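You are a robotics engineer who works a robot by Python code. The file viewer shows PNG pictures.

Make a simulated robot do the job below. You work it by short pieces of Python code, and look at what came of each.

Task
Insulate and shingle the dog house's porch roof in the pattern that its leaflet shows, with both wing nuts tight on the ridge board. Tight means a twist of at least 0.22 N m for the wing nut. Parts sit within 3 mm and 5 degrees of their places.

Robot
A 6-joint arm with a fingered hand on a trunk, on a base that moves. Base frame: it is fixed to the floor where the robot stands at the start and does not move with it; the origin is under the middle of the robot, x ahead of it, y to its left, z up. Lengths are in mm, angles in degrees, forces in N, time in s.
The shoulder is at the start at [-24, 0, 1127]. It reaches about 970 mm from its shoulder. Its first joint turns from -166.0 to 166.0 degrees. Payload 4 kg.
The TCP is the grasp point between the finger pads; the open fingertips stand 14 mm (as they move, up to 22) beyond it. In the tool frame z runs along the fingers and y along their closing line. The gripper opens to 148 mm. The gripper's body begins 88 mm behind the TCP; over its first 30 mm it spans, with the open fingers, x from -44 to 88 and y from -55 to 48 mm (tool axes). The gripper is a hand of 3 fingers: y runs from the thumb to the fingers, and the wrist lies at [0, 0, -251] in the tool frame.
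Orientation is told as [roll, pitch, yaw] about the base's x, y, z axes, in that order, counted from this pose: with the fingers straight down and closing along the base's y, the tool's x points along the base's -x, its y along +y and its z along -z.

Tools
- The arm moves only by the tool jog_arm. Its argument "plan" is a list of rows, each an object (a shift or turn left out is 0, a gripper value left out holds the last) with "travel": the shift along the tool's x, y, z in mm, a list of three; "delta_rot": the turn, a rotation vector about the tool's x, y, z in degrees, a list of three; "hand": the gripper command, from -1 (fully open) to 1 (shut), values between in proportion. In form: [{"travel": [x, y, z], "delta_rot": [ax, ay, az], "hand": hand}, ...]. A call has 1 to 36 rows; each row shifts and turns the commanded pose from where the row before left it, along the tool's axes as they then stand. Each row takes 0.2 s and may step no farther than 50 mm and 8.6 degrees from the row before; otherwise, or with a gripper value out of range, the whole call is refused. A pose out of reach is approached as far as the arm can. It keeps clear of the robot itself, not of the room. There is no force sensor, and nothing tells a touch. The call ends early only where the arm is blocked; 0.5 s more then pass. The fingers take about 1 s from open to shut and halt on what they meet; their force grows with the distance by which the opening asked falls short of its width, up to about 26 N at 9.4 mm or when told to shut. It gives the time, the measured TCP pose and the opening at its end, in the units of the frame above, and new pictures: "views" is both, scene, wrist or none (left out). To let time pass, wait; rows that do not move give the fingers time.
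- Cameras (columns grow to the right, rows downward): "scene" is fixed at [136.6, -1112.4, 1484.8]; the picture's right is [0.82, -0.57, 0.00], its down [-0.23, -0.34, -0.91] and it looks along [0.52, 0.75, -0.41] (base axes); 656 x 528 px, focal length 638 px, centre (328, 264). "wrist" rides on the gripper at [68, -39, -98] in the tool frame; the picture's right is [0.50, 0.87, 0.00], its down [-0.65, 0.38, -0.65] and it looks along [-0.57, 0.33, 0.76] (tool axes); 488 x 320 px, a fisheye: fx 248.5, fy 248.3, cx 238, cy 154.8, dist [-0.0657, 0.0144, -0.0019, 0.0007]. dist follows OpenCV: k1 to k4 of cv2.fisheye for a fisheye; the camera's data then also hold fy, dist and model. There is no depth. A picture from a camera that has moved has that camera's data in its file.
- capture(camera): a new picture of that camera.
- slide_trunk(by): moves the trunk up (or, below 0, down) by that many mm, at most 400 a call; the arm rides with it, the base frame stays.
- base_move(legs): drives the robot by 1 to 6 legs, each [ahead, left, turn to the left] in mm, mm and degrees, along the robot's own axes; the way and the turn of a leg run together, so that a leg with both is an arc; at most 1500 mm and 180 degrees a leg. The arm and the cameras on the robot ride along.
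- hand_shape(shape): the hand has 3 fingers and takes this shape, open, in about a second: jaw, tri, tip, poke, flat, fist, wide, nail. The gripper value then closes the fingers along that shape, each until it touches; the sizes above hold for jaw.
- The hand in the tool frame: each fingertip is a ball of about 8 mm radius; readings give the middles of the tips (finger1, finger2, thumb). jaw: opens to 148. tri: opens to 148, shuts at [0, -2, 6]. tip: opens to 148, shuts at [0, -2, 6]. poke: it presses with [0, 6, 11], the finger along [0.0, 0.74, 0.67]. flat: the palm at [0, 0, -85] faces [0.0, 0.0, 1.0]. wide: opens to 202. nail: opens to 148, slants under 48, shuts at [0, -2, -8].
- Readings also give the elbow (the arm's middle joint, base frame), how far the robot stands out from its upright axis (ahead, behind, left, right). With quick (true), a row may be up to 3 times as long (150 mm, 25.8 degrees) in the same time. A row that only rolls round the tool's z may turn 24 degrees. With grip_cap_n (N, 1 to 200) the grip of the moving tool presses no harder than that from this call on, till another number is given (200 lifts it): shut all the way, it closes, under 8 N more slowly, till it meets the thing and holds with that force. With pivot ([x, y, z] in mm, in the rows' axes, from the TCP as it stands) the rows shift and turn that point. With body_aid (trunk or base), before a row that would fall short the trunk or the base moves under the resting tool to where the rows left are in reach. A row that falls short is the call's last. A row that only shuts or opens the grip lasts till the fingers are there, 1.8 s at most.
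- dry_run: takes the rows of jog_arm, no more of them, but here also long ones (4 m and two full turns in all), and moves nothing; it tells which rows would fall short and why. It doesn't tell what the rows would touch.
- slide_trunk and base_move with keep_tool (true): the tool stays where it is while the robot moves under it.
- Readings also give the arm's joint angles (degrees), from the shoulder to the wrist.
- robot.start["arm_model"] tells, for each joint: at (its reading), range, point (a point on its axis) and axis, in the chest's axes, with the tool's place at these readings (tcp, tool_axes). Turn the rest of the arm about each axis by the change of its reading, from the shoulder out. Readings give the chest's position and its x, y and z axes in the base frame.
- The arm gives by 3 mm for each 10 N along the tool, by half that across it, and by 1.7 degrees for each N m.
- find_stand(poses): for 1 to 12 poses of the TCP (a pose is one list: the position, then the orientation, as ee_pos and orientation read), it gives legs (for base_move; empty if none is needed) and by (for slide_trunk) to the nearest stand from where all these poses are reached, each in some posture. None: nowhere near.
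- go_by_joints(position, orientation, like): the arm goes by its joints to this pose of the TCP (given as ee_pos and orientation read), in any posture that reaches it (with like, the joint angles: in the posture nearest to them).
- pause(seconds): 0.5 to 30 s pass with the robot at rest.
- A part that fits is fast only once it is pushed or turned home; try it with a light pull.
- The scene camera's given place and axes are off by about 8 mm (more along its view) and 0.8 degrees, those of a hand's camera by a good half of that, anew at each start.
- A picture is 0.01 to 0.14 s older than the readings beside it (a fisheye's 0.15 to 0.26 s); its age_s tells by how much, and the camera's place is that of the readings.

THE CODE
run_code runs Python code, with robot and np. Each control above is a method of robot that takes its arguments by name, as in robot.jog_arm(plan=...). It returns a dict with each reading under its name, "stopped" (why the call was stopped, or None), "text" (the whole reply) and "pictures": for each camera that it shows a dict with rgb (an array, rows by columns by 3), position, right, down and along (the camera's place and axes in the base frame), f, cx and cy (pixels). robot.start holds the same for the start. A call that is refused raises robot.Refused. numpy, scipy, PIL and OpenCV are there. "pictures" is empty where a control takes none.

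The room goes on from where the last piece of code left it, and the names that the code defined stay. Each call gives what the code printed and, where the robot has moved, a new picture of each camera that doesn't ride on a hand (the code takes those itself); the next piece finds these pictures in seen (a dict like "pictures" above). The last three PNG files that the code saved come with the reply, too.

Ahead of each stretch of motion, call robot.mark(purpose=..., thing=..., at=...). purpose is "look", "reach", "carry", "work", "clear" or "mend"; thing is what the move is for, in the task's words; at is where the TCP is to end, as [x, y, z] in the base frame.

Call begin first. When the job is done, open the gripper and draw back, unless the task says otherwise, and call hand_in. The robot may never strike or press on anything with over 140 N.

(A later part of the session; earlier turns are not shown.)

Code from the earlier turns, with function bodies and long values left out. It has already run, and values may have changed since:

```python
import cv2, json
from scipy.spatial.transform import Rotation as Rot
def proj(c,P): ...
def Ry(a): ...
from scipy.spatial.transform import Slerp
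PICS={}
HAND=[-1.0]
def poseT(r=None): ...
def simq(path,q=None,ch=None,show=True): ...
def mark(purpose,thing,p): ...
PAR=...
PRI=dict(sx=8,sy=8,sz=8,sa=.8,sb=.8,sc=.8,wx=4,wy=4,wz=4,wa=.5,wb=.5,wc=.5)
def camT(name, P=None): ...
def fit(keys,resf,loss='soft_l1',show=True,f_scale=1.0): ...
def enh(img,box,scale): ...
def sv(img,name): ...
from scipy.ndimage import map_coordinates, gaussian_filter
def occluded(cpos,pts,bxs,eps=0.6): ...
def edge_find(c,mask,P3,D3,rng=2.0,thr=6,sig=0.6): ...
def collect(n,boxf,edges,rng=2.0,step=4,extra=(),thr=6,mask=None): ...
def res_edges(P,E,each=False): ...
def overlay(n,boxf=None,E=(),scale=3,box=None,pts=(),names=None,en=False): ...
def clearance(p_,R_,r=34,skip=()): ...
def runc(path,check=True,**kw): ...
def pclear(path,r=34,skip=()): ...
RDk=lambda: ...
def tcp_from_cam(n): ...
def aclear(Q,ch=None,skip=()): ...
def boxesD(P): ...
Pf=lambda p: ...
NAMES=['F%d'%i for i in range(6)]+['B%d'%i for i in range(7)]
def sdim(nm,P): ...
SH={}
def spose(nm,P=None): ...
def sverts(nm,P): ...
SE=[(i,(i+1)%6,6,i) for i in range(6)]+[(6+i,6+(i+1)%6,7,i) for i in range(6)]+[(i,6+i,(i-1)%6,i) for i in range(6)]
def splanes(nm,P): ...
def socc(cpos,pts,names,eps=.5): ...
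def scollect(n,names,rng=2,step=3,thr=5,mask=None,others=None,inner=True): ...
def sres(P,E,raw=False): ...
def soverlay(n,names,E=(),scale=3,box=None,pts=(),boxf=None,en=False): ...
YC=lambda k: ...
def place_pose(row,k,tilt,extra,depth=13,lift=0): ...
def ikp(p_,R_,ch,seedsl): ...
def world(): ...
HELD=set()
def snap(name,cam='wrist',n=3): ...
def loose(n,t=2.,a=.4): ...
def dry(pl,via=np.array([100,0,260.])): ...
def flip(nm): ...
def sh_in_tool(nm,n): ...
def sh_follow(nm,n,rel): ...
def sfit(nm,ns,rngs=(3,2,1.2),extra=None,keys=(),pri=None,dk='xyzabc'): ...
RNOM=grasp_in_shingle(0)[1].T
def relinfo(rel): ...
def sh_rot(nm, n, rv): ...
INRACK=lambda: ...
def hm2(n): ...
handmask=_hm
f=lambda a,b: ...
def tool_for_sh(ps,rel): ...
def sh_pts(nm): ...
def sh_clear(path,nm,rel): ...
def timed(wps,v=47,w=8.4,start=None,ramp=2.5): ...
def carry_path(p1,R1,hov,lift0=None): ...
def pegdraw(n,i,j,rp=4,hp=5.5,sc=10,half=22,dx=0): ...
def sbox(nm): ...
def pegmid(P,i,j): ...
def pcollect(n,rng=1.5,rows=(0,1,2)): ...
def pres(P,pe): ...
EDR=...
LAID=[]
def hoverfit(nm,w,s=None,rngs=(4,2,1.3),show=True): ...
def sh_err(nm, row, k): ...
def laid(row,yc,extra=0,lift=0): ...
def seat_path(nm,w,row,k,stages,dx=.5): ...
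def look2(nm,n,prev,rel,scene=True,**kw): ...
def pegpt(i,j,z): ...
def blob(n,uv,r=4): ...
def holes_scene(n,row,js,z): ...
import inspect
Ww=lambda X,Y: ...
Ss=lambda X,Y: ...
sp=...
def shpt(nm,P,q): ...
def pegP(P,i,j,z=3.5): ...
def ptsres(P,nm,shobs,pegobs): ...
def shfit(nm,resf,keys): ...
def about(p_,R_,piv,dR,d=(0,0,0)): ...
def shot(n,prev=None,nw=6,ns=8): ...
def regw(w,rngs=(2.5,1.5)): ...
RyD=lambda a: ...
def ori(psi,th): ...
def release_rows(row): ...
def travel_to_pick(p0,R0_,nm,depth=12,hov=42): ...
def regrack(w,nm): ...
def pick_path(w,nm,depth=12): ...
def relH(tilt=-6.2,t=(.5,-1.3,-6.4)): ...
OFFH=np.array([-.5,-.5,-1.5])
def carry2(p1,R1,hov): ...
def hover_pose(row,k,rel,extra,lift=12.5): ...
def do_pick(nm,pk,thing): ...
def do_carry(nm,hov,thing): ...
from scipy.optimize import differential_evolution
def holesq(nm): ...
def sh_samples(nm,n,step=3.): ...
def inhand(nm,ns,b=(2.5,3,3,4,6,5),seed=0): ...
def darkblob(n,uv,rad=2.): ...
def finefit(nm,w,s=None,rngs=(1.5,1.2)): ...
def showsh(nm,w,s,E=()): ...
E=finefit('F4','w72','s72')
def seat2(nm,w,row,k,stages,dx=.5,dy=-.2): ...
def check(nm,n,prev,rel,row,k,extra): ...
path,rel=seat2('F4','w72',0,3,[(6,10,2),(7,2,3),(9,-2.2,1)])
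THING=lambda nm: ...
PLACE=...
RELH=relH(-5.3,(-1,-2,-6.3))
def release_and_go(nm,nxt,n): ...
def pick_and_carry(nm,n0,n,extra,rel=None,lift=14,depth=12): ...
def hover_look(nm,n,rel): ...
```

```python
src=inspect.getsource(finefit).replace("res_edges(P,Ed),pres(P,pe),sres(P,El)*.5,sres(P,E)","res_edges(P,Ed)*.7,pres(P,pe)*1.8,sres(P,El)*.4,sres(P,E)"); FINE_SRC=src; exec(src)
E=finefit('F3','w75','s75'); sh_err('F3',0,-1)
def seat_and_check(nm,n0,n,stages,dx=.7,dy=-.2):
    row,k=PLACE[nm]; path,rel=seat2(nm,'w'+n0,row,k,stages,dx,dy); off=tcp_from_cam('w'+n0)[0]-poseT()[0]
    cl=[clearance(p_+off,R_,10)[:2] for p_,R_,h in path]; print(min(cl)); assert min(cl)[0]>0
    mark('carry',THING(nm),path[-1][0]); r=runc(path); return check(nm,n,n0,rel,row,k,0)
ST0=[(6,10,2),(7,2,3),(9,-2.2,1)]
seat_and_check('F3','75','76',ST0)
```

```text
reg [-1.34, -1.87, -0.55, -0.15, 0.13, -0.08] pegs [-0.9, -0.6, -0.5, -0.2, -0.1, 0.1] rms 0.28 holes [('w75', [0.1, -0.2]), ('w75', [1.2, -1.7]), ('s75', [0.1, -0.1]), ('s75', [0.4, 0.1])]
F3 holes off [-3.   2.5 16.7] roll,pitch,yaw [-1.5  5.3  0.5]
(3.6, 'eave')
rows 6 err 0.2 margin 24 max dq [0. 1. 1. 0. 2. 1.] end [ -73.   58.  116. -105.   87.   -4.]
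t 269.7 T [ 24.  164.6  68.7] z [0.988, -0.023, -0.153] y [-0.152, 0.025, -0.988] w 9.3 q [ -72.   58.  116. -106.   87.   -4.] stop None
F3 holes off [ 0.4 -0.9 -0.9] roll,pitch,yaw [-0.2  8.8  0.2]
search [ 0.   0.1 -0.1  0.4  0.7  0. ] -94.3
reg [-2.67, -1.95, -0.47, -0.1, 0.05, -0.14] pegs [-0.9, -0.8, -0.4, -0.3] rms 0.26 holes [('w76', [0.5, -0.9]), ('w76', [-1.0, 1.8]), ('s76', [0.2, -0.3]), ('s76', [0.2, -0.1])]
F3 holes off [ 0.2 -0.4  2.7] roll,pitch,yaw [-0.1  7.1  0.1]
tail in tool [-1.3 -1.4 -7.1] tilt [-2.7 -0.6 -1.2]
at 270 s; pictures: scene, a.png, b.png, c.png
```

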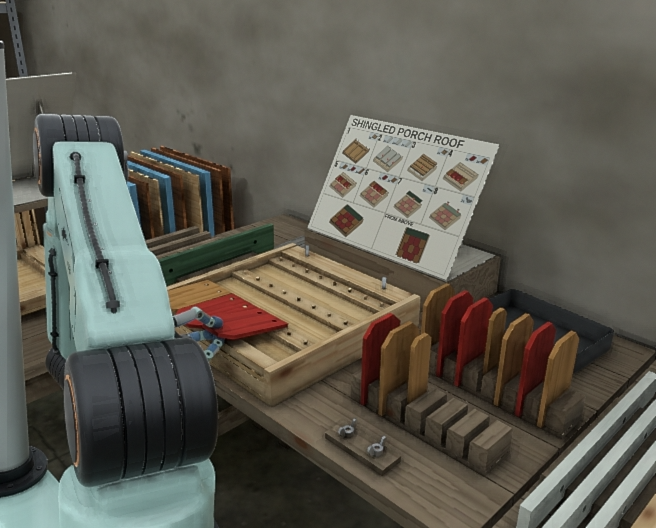

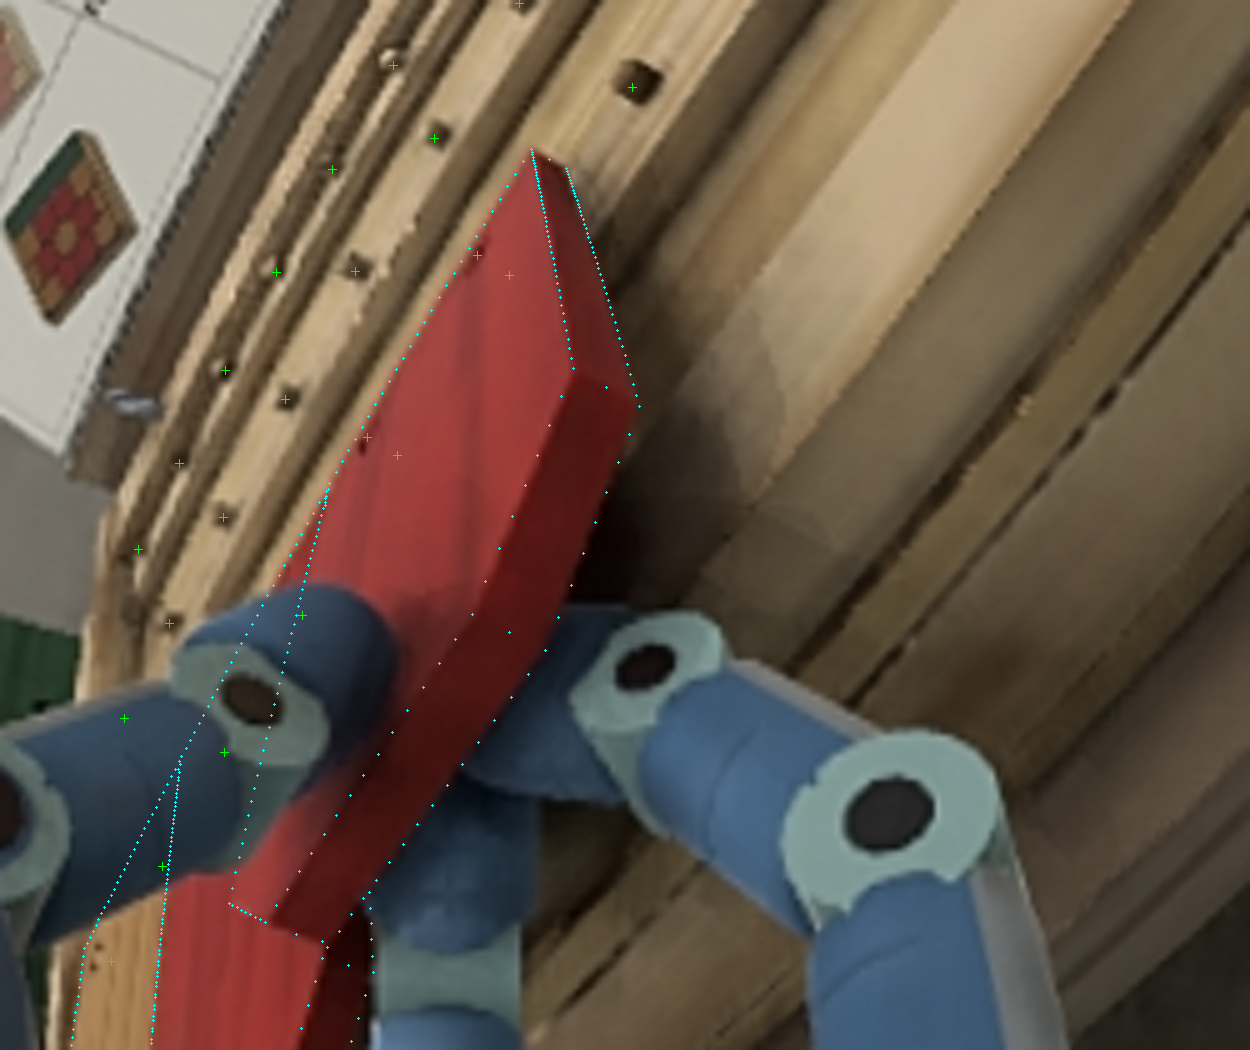

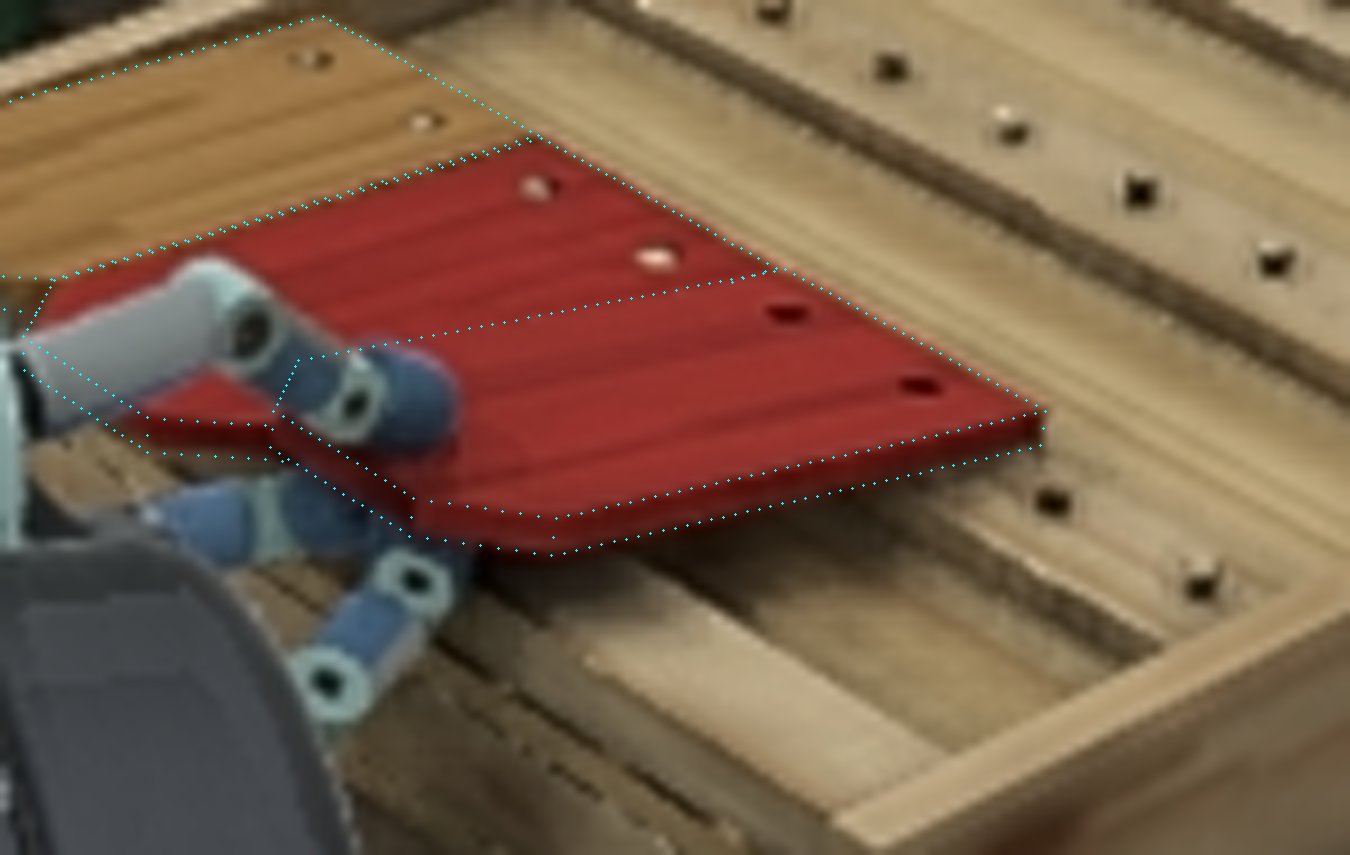

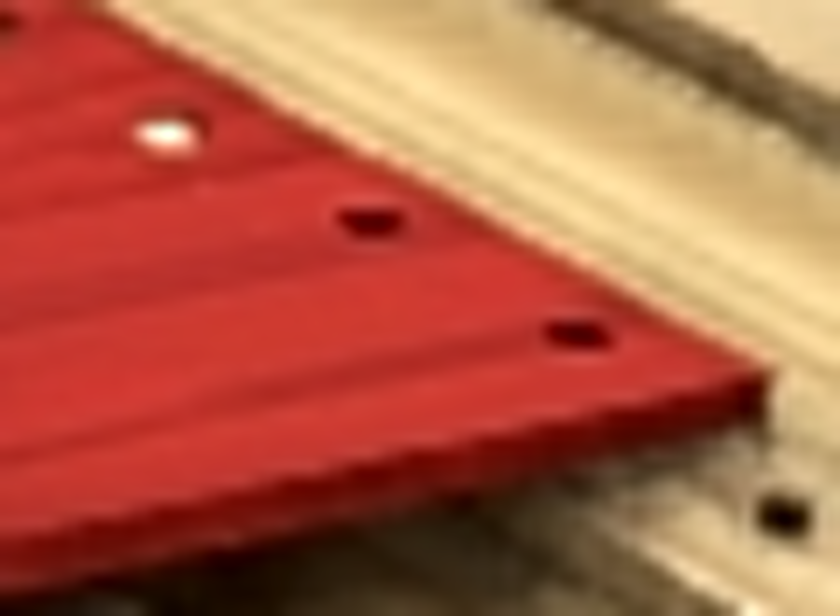

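```python
RELH=relH(-4.8,(-1.2,-2,-6.6))
release_and_go('F3','B6','77'); pick_and_carry('B6','77','78',6)
```

```text
rows 23 err 0.2 margin 14 max dq [ 9.  9. 16. 11. 12. 13.] end [  11.   46.   52.    1.   75. -101.]
clear (10.4, 'F3', 26) (181.9, 'F3', 13)
t 272.3 T [ -7.2 165.4  64.1] z [0.988, -0.021, -0.153] y [-0.152, 0.026, -0.988] w 37.1 q [ -76.   59.  117. -102.   88.   -3.] stop None
t 276.4 T [ 332.7 -339.7  180.7] z [-0.003, 0.004, -1.0] y [0.004, 1.0, 0.003] w 37.1 q [  11.   46.   52.    2.   75. -101.] stop None
reg [1.61, -2.37, 1.06, 0.03, 0.06, 0.03] 628 0.44
B6 n 97 rms 0.4
tail moved [ 0.2  0.4 -1.2] [-0.1 -0.1 -0.2]
pick step [  1.1   1.6 -44. ]
rows 25 err 0.2 margin 6 max dq [ 6. 10. 14. 11.  9. 11.] end [ -69.   57.  131. -110.   95.    8.]
clear (13.0, 'B5', 9) (13.6, 'F0') (188.8, 'B5', 13)
t 278.1 T [ 334.1 -339.7  133.3] z [0.009, 0.003, -1.0] y [0.003, 1.0, 0.003] w 37.1 q [  11.   48.   56.    2.   68. -101.] stop None
t 279.6 T [ 334.  -339.7  133.6] z [0.009, 0.003, -1.0] y [0.003, 1.0, 0.003] w 10.4 q [  11.   48.   56.    2.   68. -101.] stop None
[[12.4, 6.8, 5.7], [-9.1, 5.9, 6.6], [0.4, -15.5, 6.1]]
10.5 [[6.8, 4.7, 3.5], [-4.1, 5.4, 4.1], [0.2, -14.3, 6.1]]
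rows 22 err 0.2 margin 6 max dq [ 6.  9. 13. 10.  9. 11.] end [ -69.   57.  131. -110.   95.    8.]
t 285.2 T [20.1 75.6 75.6] z [0.995, -0.016, -0.103] y [-0.103, 0.002, -0.995] w 10.0 q [ -68.   57.  131. -110.   94.    8.] stop None
search [-2.5 -1.  -0.2 -0.4  1.5  0. ] -87.8
B6 holes off [-3.5 -0.8  8.6] roll,pitch,yaw [-0.8  8.5  0.1]
F3 n 70 rms 0.45
F3 holes off [ 1.  -1.7  0.3] roll,pitch,yaw [-0.1  0.4 -1.2]
reg [-0.61, -2.18, 0.48, -0.11, 0.21, 0.25] pegs [-0.3, -0.2, -0.0, 0.1] rms 0.26 holes [('w78', [-0.3, 1.4]), ('s78', [-0.8, 0.1]), ('s78', [-0.6, 0.2])]
B6 holes off [-4.2 -3.1 10. ] roll,pitch,yaw [-1.   7.8 -0.7]
tail in tool [-0.6 -2.5 -9.9] tilt [-6.1  1.  -0.6]
at 286 s; pictures: scene, c.png, a.png, b.png
```

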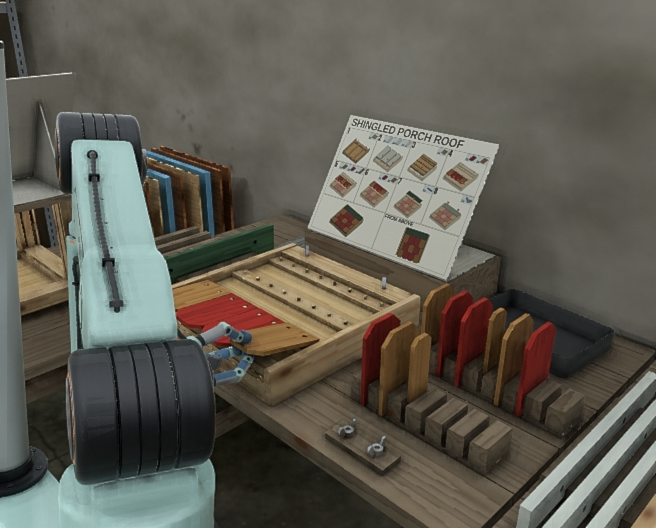

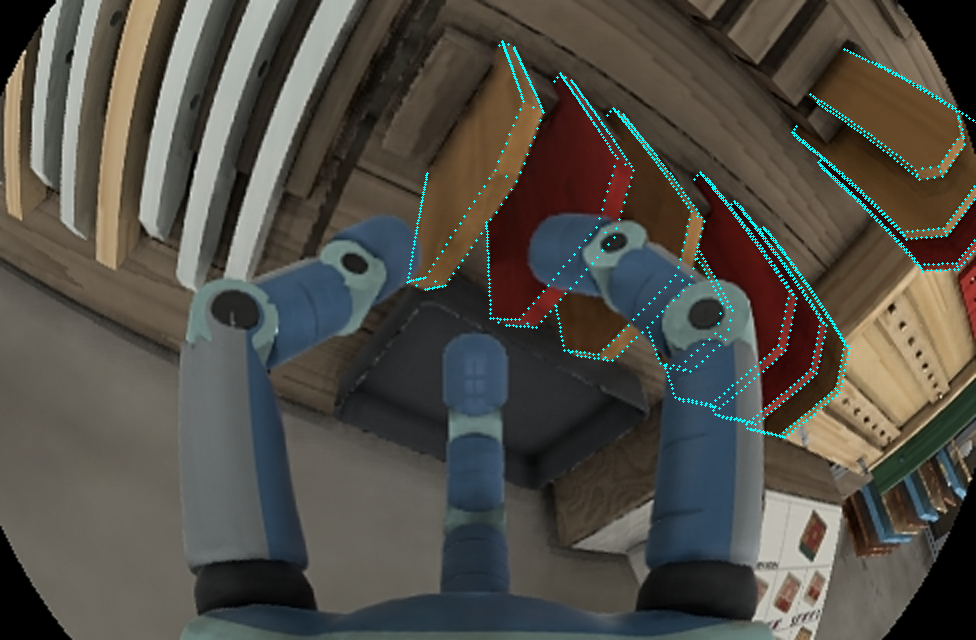

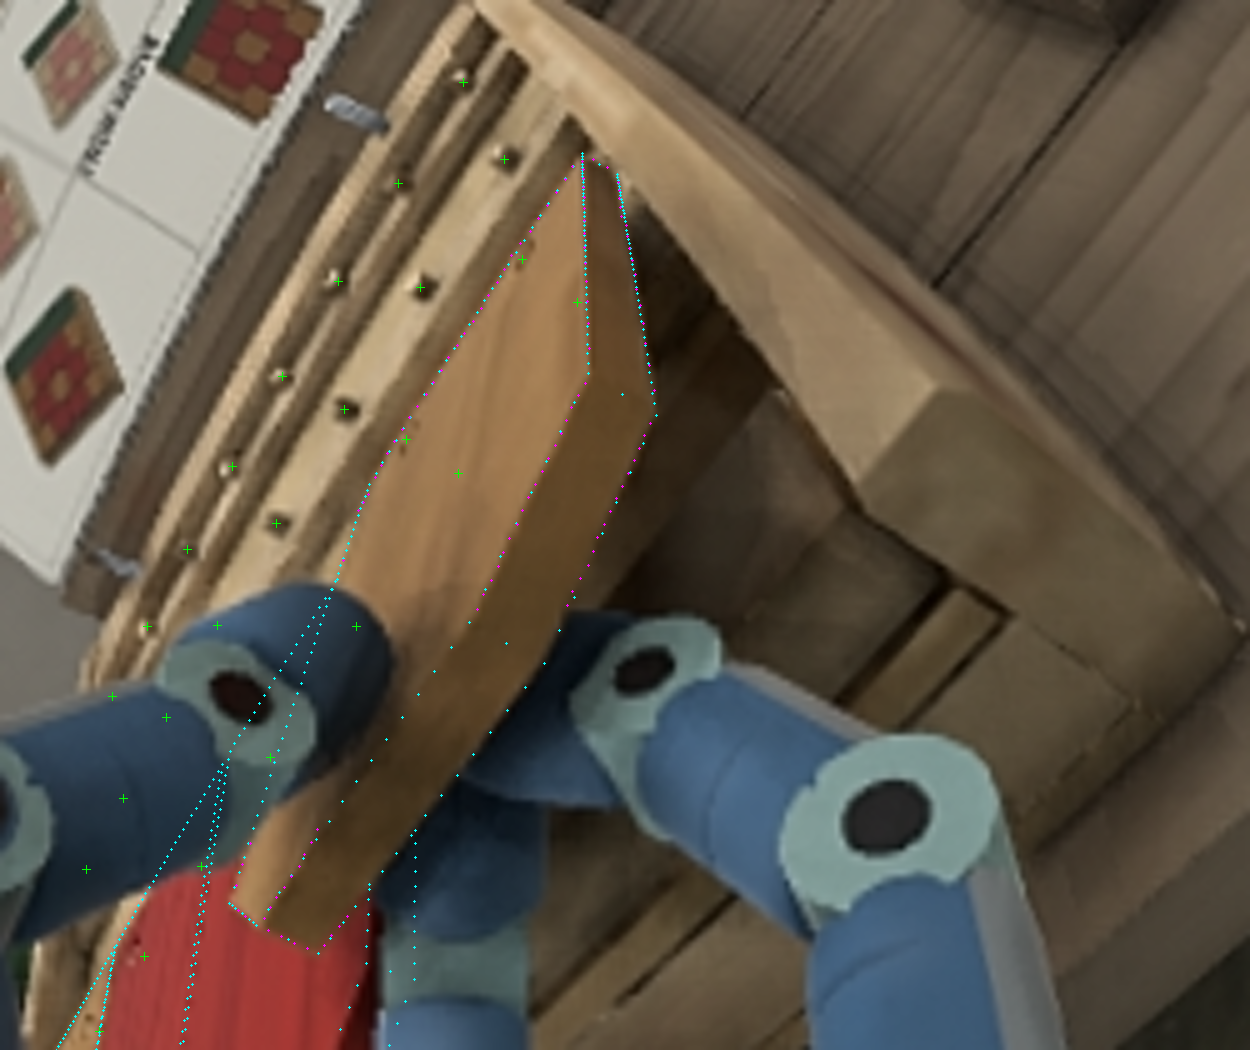

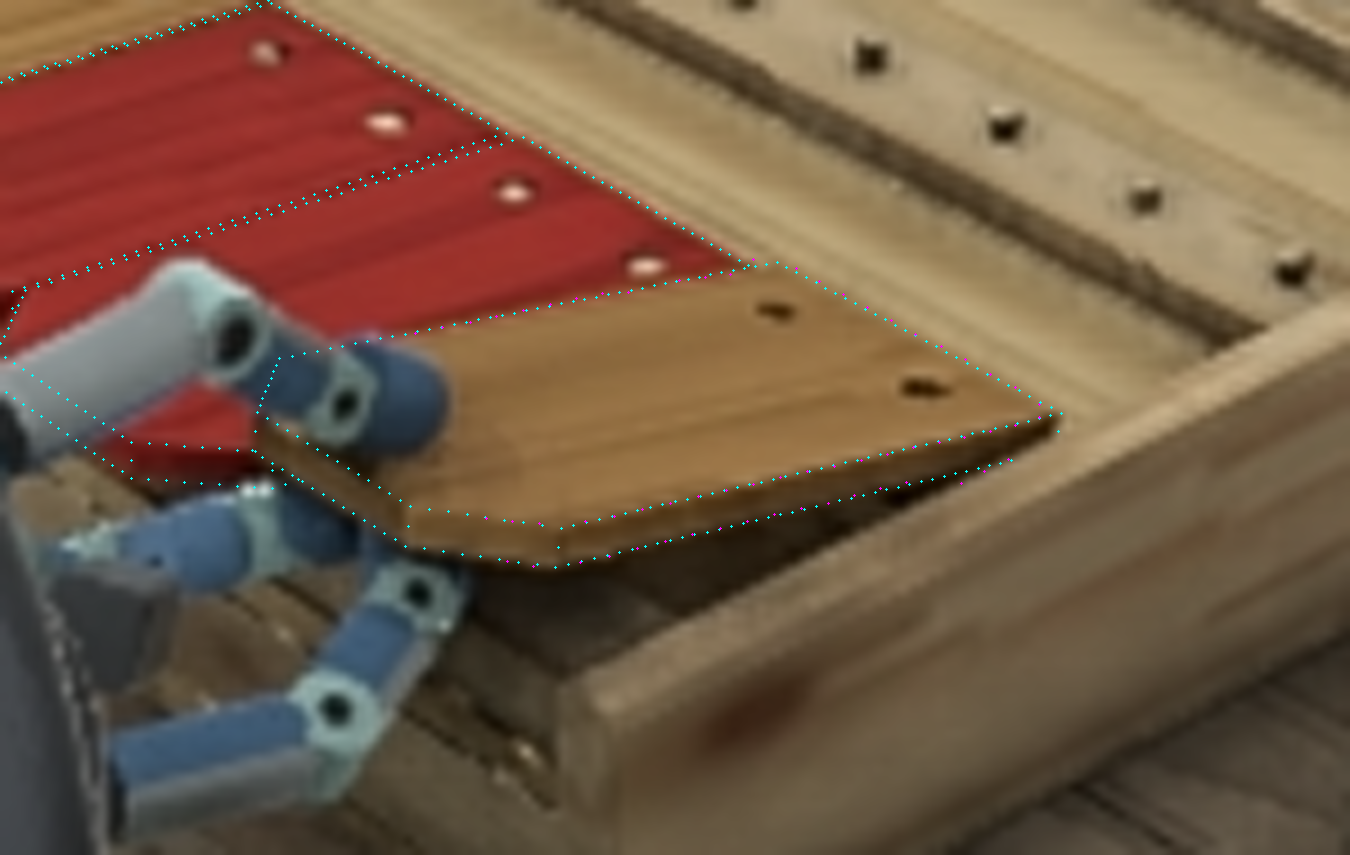

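```python
inhand('B6',['w78','s78'],b=(3,3,3,3,3,3),seed=1); sh_err('B6',0,-3)
E=finefit('B6','w78','s78',(1.5,1.2,1.2)); sh_err('B6',0,-3); relinfo(sh_in_tool('B6','w78'))
c=camT('s78')
for (i,j) in [(1,0),(1,1),(1,2),(1,3),(2,0),(2,1)]:
    q=pegP(PAR,i,j); print(i,j,proj(c,q)[0].round(1))
sv(soverlay('s78',['B6'],E,scale=14,box=(225,305,330,375),pts=np.r_[shpt('B6',PAR,holesq('B6')),[pegP(PAR,1,j) for j in range(4)],[pegP(PAR,0,j,7) for j in range(2,6)]],en=True),'b.png')
sv(soverlay('w78',['B6'],E,scale=9,box=(195,10,305,130),pts=np.r_[shpt('B6',PAR,holesq('B6')),[pegP(PAR,1,j) for j in range(4)]],en=True),'a.png')
```

```text
search [-0.3 -0.7  0.2  0.3  0.2  1.1] -88.7
B6 holes off [-4.5 -1.4  9.8] roll,pitch,yaw [-0.5  8.   0.4]
reg [-0.8, -3.14, 0.61, -0.07, 0.09, 0.47] pegs [-0.3, -0.2, 0.0, 0.2] rms 0.26 holes [('w78', [-0.2, 1.4]), ('s78', [-1.0, 0.2]), ('s78', [-0.6, 0.2])]
B6 holes off [-4.3 -3.6 10.4] roll,pitch,yaw [-1.   7.7 -0.5]
tail in tool [-0.7 -2.5 -9.9] tilt [-6.1  1.  -0.7]
1 0 [344.6 322.1]
1 1 [328.4 313.9]
1 2 [312.9 306.2]
1 3 [298.1 298.7]
2 0 [380.5 304.4]
2 1 [364.3 297.1]
at 286 s; pictures: b.png, a.png
```

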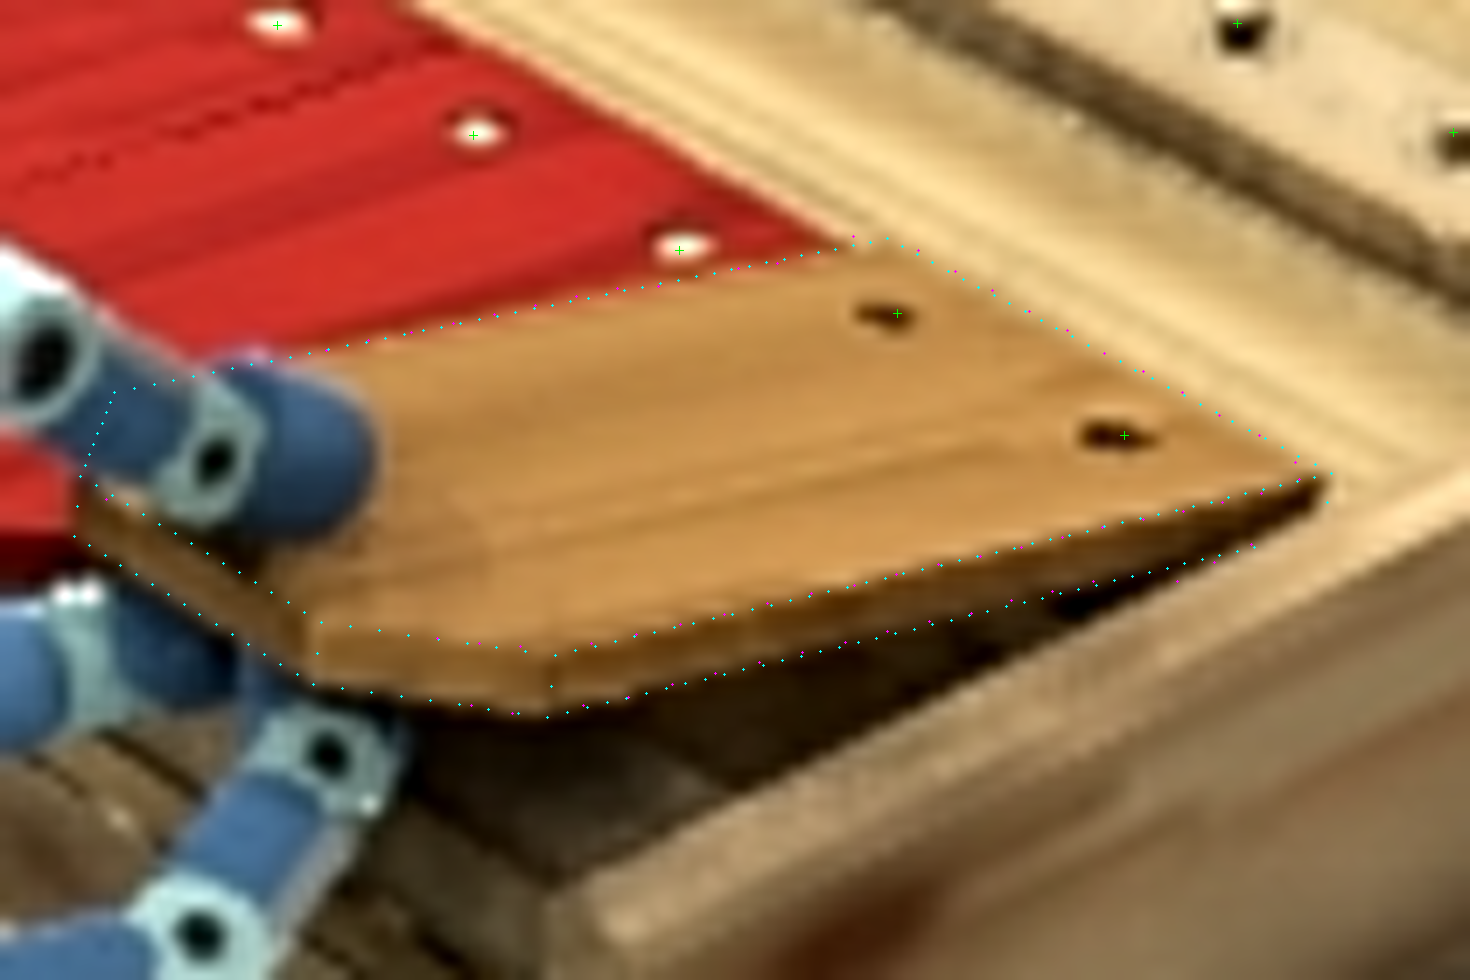

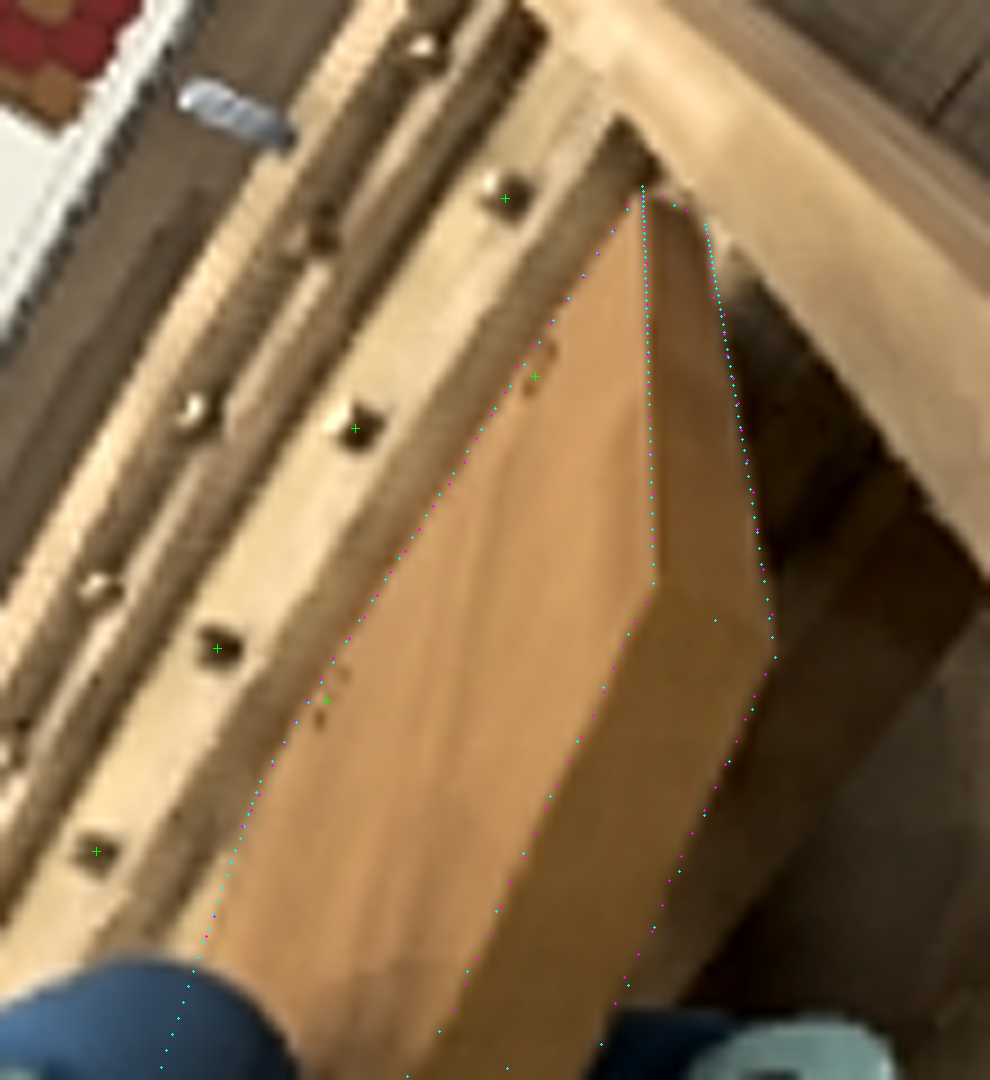

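```python
print({k:round(v,2) for k,v in PAR.items() if '_' not in k}); print({k:v for k,v in PRI.items() if '_' not in k})
sv(overlay('w78',boxesD,collect('w78',boxesD,EDR,1.5,thr=4,extra=[sbox(k) for k in NAMES]),3),'a.png')
```

```text
{'ox': 23.89, 'oy': 9.36, 'oz': -6.6, 'yaw': -0.85, 'L': 402.53, 'Wo': 398.4, 'ts': 15.0, 'hs': 60.34, 'hr': 28.5, 'hf': -1.61, 'uf': 25.11, 'ub': 356.05, 'r2a': 101.91, 'r2b': 124.09, 'r1a': 254.5, 'r1b': 276.28, 'su': 380.06, 'sv1': 79.44, 'sv2': 320.74, 'sh': 81.79, 'iu': 49.81, 'iL': 328.46, 'it': 28.64, 'i1v': 512.11, 'i1h': 81.91, 'i2v': 565.12, 'i2h': 127.46, 'i3v': 618.2, 'i3h': 102.33, 'gu': 32.05, 'gL': 363.55, 'gv': 474.01, 'gt': 13.61, 'gh': 92.11, 'ryaw': 0.79, 'sx': 3.6, 'sy': -4.56, 'sz': -7.73, 'sa': -0.37, 'sb': 0.93, 'sc': -0.03, 'wx': -0.33, 'wy': -4.95, 'wz': -10.53, 'wa': -0.55, 'wb': 0.12, 'wc': -0.0, 'Bw': 102.29, 'Bx': 26.0, 'By': 329.84, 'Bz': -1.3, 'Ba': 0.0, 'Bb': 0.0, 'Bc': 0.0, 'hb': -10.42, 'DL': 400.47, 'DW': 362.2, 'Dt': 8.91, 'e0': 2.67, 'e1': 34.71, 'eh': 25.74, 'b1': 115.74, 'bp': 105.24, 'bw': 37.99, 'bh': 18.26, 'k0': 348.58, 'k1': 400.47, 'kh': 28.46, 'pp': 44.95, 'ph': 25.23, 'hu': 377.58, 'hv': 120.33, 'Dx': 0.94, 'Dy': 19.0, 'Dz': 29.15, 'Da': 0.04, 'Db': -0.03, 'Dc': -0.09, 'bs': 4.39, 'es': 4.24, 'Sl': 149.81, 'Sw': 88.17, 'St': 8.01, 'Sc': 19.99, 'Scx': 19.83, 'Hw': 43.1, 'Hc': 9.8, 'Hcx': 9.94, 'Shx': 17.06, 'Fu': 174.57, 'Fv': -103.29, 'Fy': -0.21, 'Bu': 335.13, 'Bv': -104.04, 'Byw': -0.18, 'Sp': 40.14, 'Sh': -7.32}
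{'sx': 8, 'sy': 8, 'sz': 8, 'sa': 0.8, 'sb': 0.8, 'sc': 0.8, 'wx': 5, 'wy': 5, 'wz': 8, 'wa': 0.5, 'wb': 0.5, 'wc': 0.5, 'es': 3}
at 286 s; pictures: a.png
```

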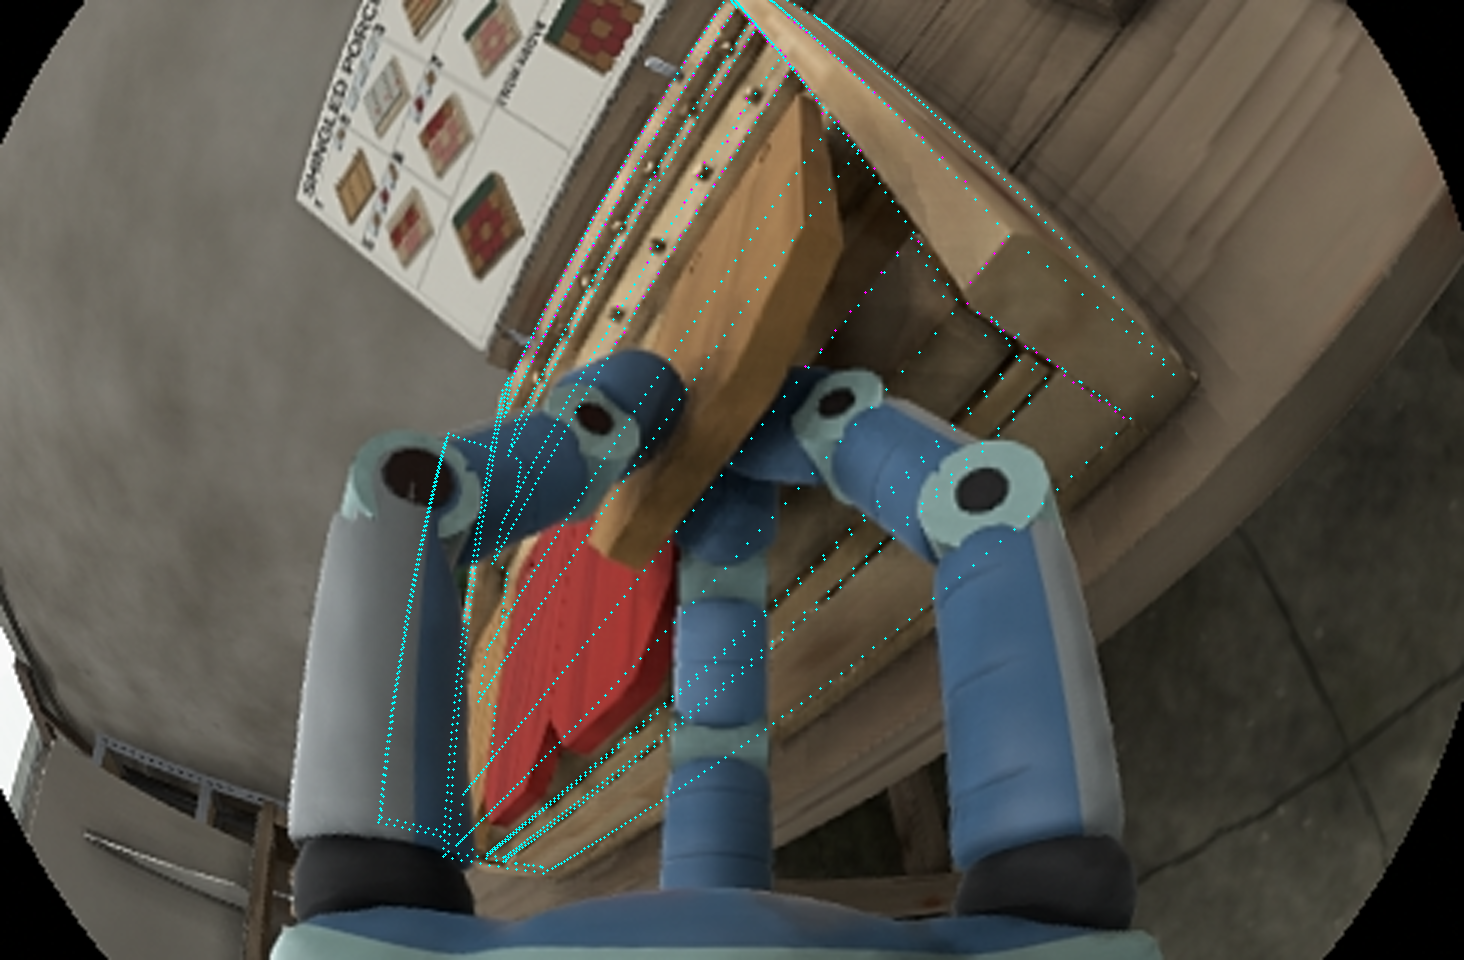

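```python
PARbak=dict(PAR)
def heldbox(w):
    pc,Rc=tcp_from_cam(w); p_=pc+Rc@RELH[0]; R_=Rc@relH(-3)[1]; return ((lambda q,p_=p_,R_=R_:p_+np.array(q,float)@R_.T),(-4,-49,-8),(154,49,14))
def pcollect2(n,bx,rng=1.5,rows=(0,1,2)):
    c=camT(n); i,j=np.array([(a,b) for a in rows for b in range(8)]).T; M=pegmid(PAR,i,j); ax=RDk()@Ry(PAR['bs'])[:,2]
    s=np.cross(ax,M-c['position']); s/=np.linalg.norm(s,axis=1)[:,None]; bx=bx+list(boxesD(PAR).values()); mask=handmask(n)
    o=[edge_find(c,mask,M+sg*3.4*s,np.tile(ax,(len(M),1)),rng,5) for sg in(-1,1)]
    ok=o[0][0]&o[1][0]&(np.linalg.norm(M-c['position'],axis=1)<420)
    for q in(M+6*s,M-6*s): ok&=~occluded(c['position'],q,bx)
    return (n,i[ok],j[ok],(o[0][1][ok]+o[1][1][ok])/2,o[0][2][ok])
lay={'w63':[],'w64':[],'w67':[],'w70':[],'w72':['F5'],'w73':['F5'],'w75':['F5','F4'],'w76':['F5','F4'],'w78':['F5','F4','F3']}
for x_,v_ in zip('xyzabc',(-.8,-1.2,.5,-.07,.09,.05)): PAR['w78_'+x_]=v_
def brightblob(n,uv,rad=1.5):
    L=PICS[n]['rgb'].astype(float)[...,1]; dog=gaussian_filter(L,.9)-gaussian_filter(L,2.5); g=np.arange(-rad,rad+.01,.1); X,Y=np.meshgrid(uv[0]+g,uv[1]+g)
    v=map_coordinates(dog,[Y,X],order=3); i=np.unravel_index(v.argmax(),v.shape); return np.array([X[i],Y[i]])
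tops=[((0,j),brightblob('s78',proj(camT('s78'),pegP(PAR,0,j,7))[0])) for j in range(2,6)]
print([(uv-proj(camT('s78'),pegP(PAR,i,j,7))[0]).round(2) for (i,j),uv in tops])
gk=['ts','hs','Wo','ox','oy','yaw','Dx','Dy','Dc','pp','e0','eh','e1']
for rng in(3,2,1.4):
    Es=[];Ps=[]
    for w,l in lay.items():
        bx=[heldbox(w)]+[sbox(k) for k in l]; Es+=collect(w,boxesD,EDR,rng,thr=5,extra=bx); Ps.append(pcollect2(w,bx,min(rng,2)))
    Es+=collect('s78',boxesD,{**EDR,'sideR':'u01 u11 v01 h00 h01 h10'},min(rng,1.5),thr=5,extra=[sbox(k) for k in NAMES])
    spr=lambda P:np.concatenate([(proj(camT('s67',P),pegP(P,i,j))[0]-np.array(uv))/.25 for (i,j),uv in sp.items()]+[(proj(camT('s78',P),pegP(P,i,j,7))[0]-uv)/.2 for (i,j),uv in tops])
    o=fit(gk+[w+'_'+x_ for w in lay for x_ in 'xyzabc'],lambda P:np.r_[res_edges(P,Es),np.concatenate([pres(P,pe) for pe in Ps]),spr(P)])
for w,pe in zip(lay,Ps): print(w,[round(PAR[w+'_'+x_],2) for x_ in 'xyzabc'],list(zip(pe[1].tolist(),pe[2].tolist(),np.round(pres(PAR,pe)*.3,1).tolist())))
print(spr(PAR).round(1))
for e,r_2 in zip(Es,res_edges(PAR,Es,True)):
    if e[0] in('w78','s78'): print(e[0],e[2],e[6],len(r_2),r_2.mean().round(2),r_2.std().round(2))
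sv(overlay('w78',boxesD,Es,4,box=(150,0,430,220)),'a.png')
```

```text
[array([ 0.3, -0.3]), array([ 0.3, -0.2]), array([ 0.1, -0.2]), array([ 0. , -0.4])]
ts=16.59±0.16 hs=59.27±0.20 Wo=400.51±0.42 ox=25.60±0.34 oy=10.98±0.32 yaw=-1.03±0.05 Dx=-0.77±0.37 Dy=17.49±0.38 Dc=0.06±0.07 pp=45.09±0.09 e0=4.72±0.59 eh=25.20±0.38 e1=36.32±0.74
ts=17.15±0.14 hs=59.21±0.17 Wo=401.08±0.41 ox=25.23±0.29 oy=10.86±0.30 yaw=-1.07±0.04 Dx=-0.16±0.31 Dy=17.50±0.32 Dc=0.16±0.05 pp=45.08±0.08 e0=3.78±0.47 eh=25.71±0.29 e1=35.22±0.58
ts=17.33±0.13 hs=59.81±0.16 Wo=400.95±0.39 ox=24.32±0.26 oy=9.72±0.26 yaw=-0.96±0.04 Dx=0.95±0.27 Dy=18.30±0.30 Dc=0.12±0.05 pp=45.09±0.08 e0=3.26±0.41 eh=25.74±0.25 e1=34.95±0.50
w63 [0.18, -0.53, -0.05, -0.22, -0.02, -0.06] [(0, 3, 0.0), (1, 3, 0.0)]
w64 [1.05, -1.9, -0.45, -0.06, 0.16, -0.08] [(0, 3, -0.1)]
w67 [0.26, -1.72, -0.72, -0.05, 0.04, 0.0] [(0, 3, 0.0), (1, 4, -0.2), (1, 5, 0.2), (1, 6, -0.2), (1, 7, 0.3)]
w70 [1.26, -1.42, -1.99, -0.13, -0.06, -0.02] [(0, 3, 0.3), (1, 4, 0.0), (1, 5, -0.1), (1, 6, -0.2)]
w72 [-0.43, -1.0, -1.3, -0.2, -0.0, -0.09] [(1, 5, -0.1)]
w73 [-0.64, 0.04, -0.8, -0.12, -0.05, -0.36] [(1, 6, 0.2), (1, 7, 0.1)]
w75 [1.38, -1.77, -1.72, 0.02, 0.02, 0.04] [(0, 1, -0.0), (1, 1, 0.1)]
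w76 [0.1, -1.41, -1.73, 0.08, -0.07, 0.0] [(0, 1, -0.1), (1, 2, -0.2), (1, 3, -0.4), (1, 4, -0.4), (1, 5, -0.6)]
w78 [1.29, 0.81, -0.85, -0.23, -0.15, -0.12] [(1, 3, 0.1)]
[ 0.4  1.2 -0.8  0.6  0.   0.8  0.8  0.1  0.3  1.2 -0.5  1.1 -0.6  0.3  0.1  0.6 -0.1  0.3  0.5  0.6 -0.3  1.6 -0.7  1.  -0.1  0.9  0.   1.9]
w78 eave v01 2 -0.39 0.3
w78 eave v11 2 -0.08 0.08
w78 bat1 v11 2 -0.24 0.02
w78 bat2 v01 20 0.0 0.39
w78 kb v01 32 0.09 0.22
w78 kb v11 33 -0.05 0.25
w78 sideR u01 5 0.51 1.24
w78 sideR u11 24 -0.41 0.68
w78 sideR v01 7 0.03 0.1
w78 sideR h00 10 -0.02 0.43
w78 sideR h01 3 0.53 0.22
s78 eave v01 3 0.45 0.05
s78 eave v11 3 -0.14 0.46
s78 bat1 v01 31 0.07 0.18
s78 bat1 v11 15 0.32 0.38
s78 bat2 v01 30 0.09 0.11
s78 kb v01 31 0.11 0.12
s78 kb v11 31 -0.27 0.13
s78 sideL u01 25 -0.06 0.46
s78 sideL u11 27 -0.09 0.14
s78 sideR u01 39 0.35 0.18
s78 sideR u11 30 -0.56 0.22
s78 sideR v01 2 0.12 0.03
s78 sideR h00 4 0.13 0.72
s78 sideR h01 4 -0.25 0.43
s78 sideR h10 5 -0.0 0.16
s78 ridge u01 20 -0.17 0.17
s78 ridge h10 6 0.05 0.12
at 286 s; pictures: a.png
```

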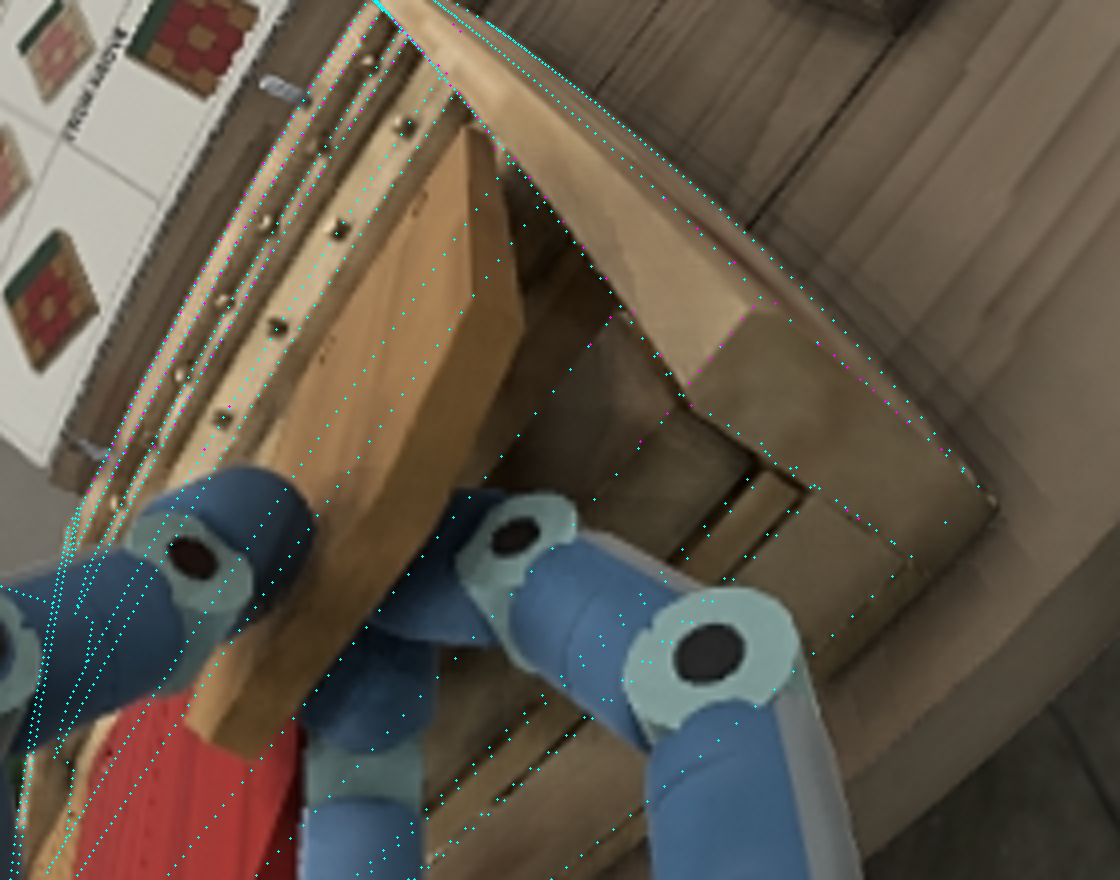

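```python
PAR['pp']=45.0
for nm in LAID: SH[nm]=laid(*[PLACE[nm][0],YC(PLACE[nm][1])]); SH[nm]=(SH[nm][0]+RDk()@[1,0,0],SH[nm][1])
sh_follow('B6','w78',(np.array([-.7,-2.5,-9.9]),Rot.from_rotvec(np.radians([-6.1,1,-.7])).as_matrix()@RNOM)); sh_err('B6',0,-3)
inhand('B6',['w78','s78'],b=(2,2,2,2,2,2),seed=1); sh_err('B6',0,-3)
E=finefit('B6','w78','s78',(1.5,1.2)); sh_err('B6',0,-3); relinfo(sh_in_tool('B6','w78')); showsh('B6','w78','s78',E)
```

```text
B6 holes off [-2.5 -0.5  9.6] roll,pitch,yaw [-1.1  7.4 -1.2]
search [-0.9 -1.   0.3  0.2  0.3  1.1] -87.5
B6 holes off [-3.5  0.8  9.3] roll,pitch,yaw [-0.8  7.7 -0.1]
reg [2.42, 0.58, -1.71, -0.07, -0.19, -0.04] pegs [0.7, 0.4, 0.1, -0.2] rms 0.28 holes [('w78', [-0.3, 1.3]), ('s78', [-1.1, 0.4]), ('s78', [-0.9, 0.4])]
B6 holes off [-1.8 -0.6  8.8] roll,pitch,yaw [-1.   7.5 -0.9]
tail in tool [ -0.2  -2.7 -10.3] tilt [-6.2  0.8 -0.7]
at 286 s; pictures: a.png, b.png
```

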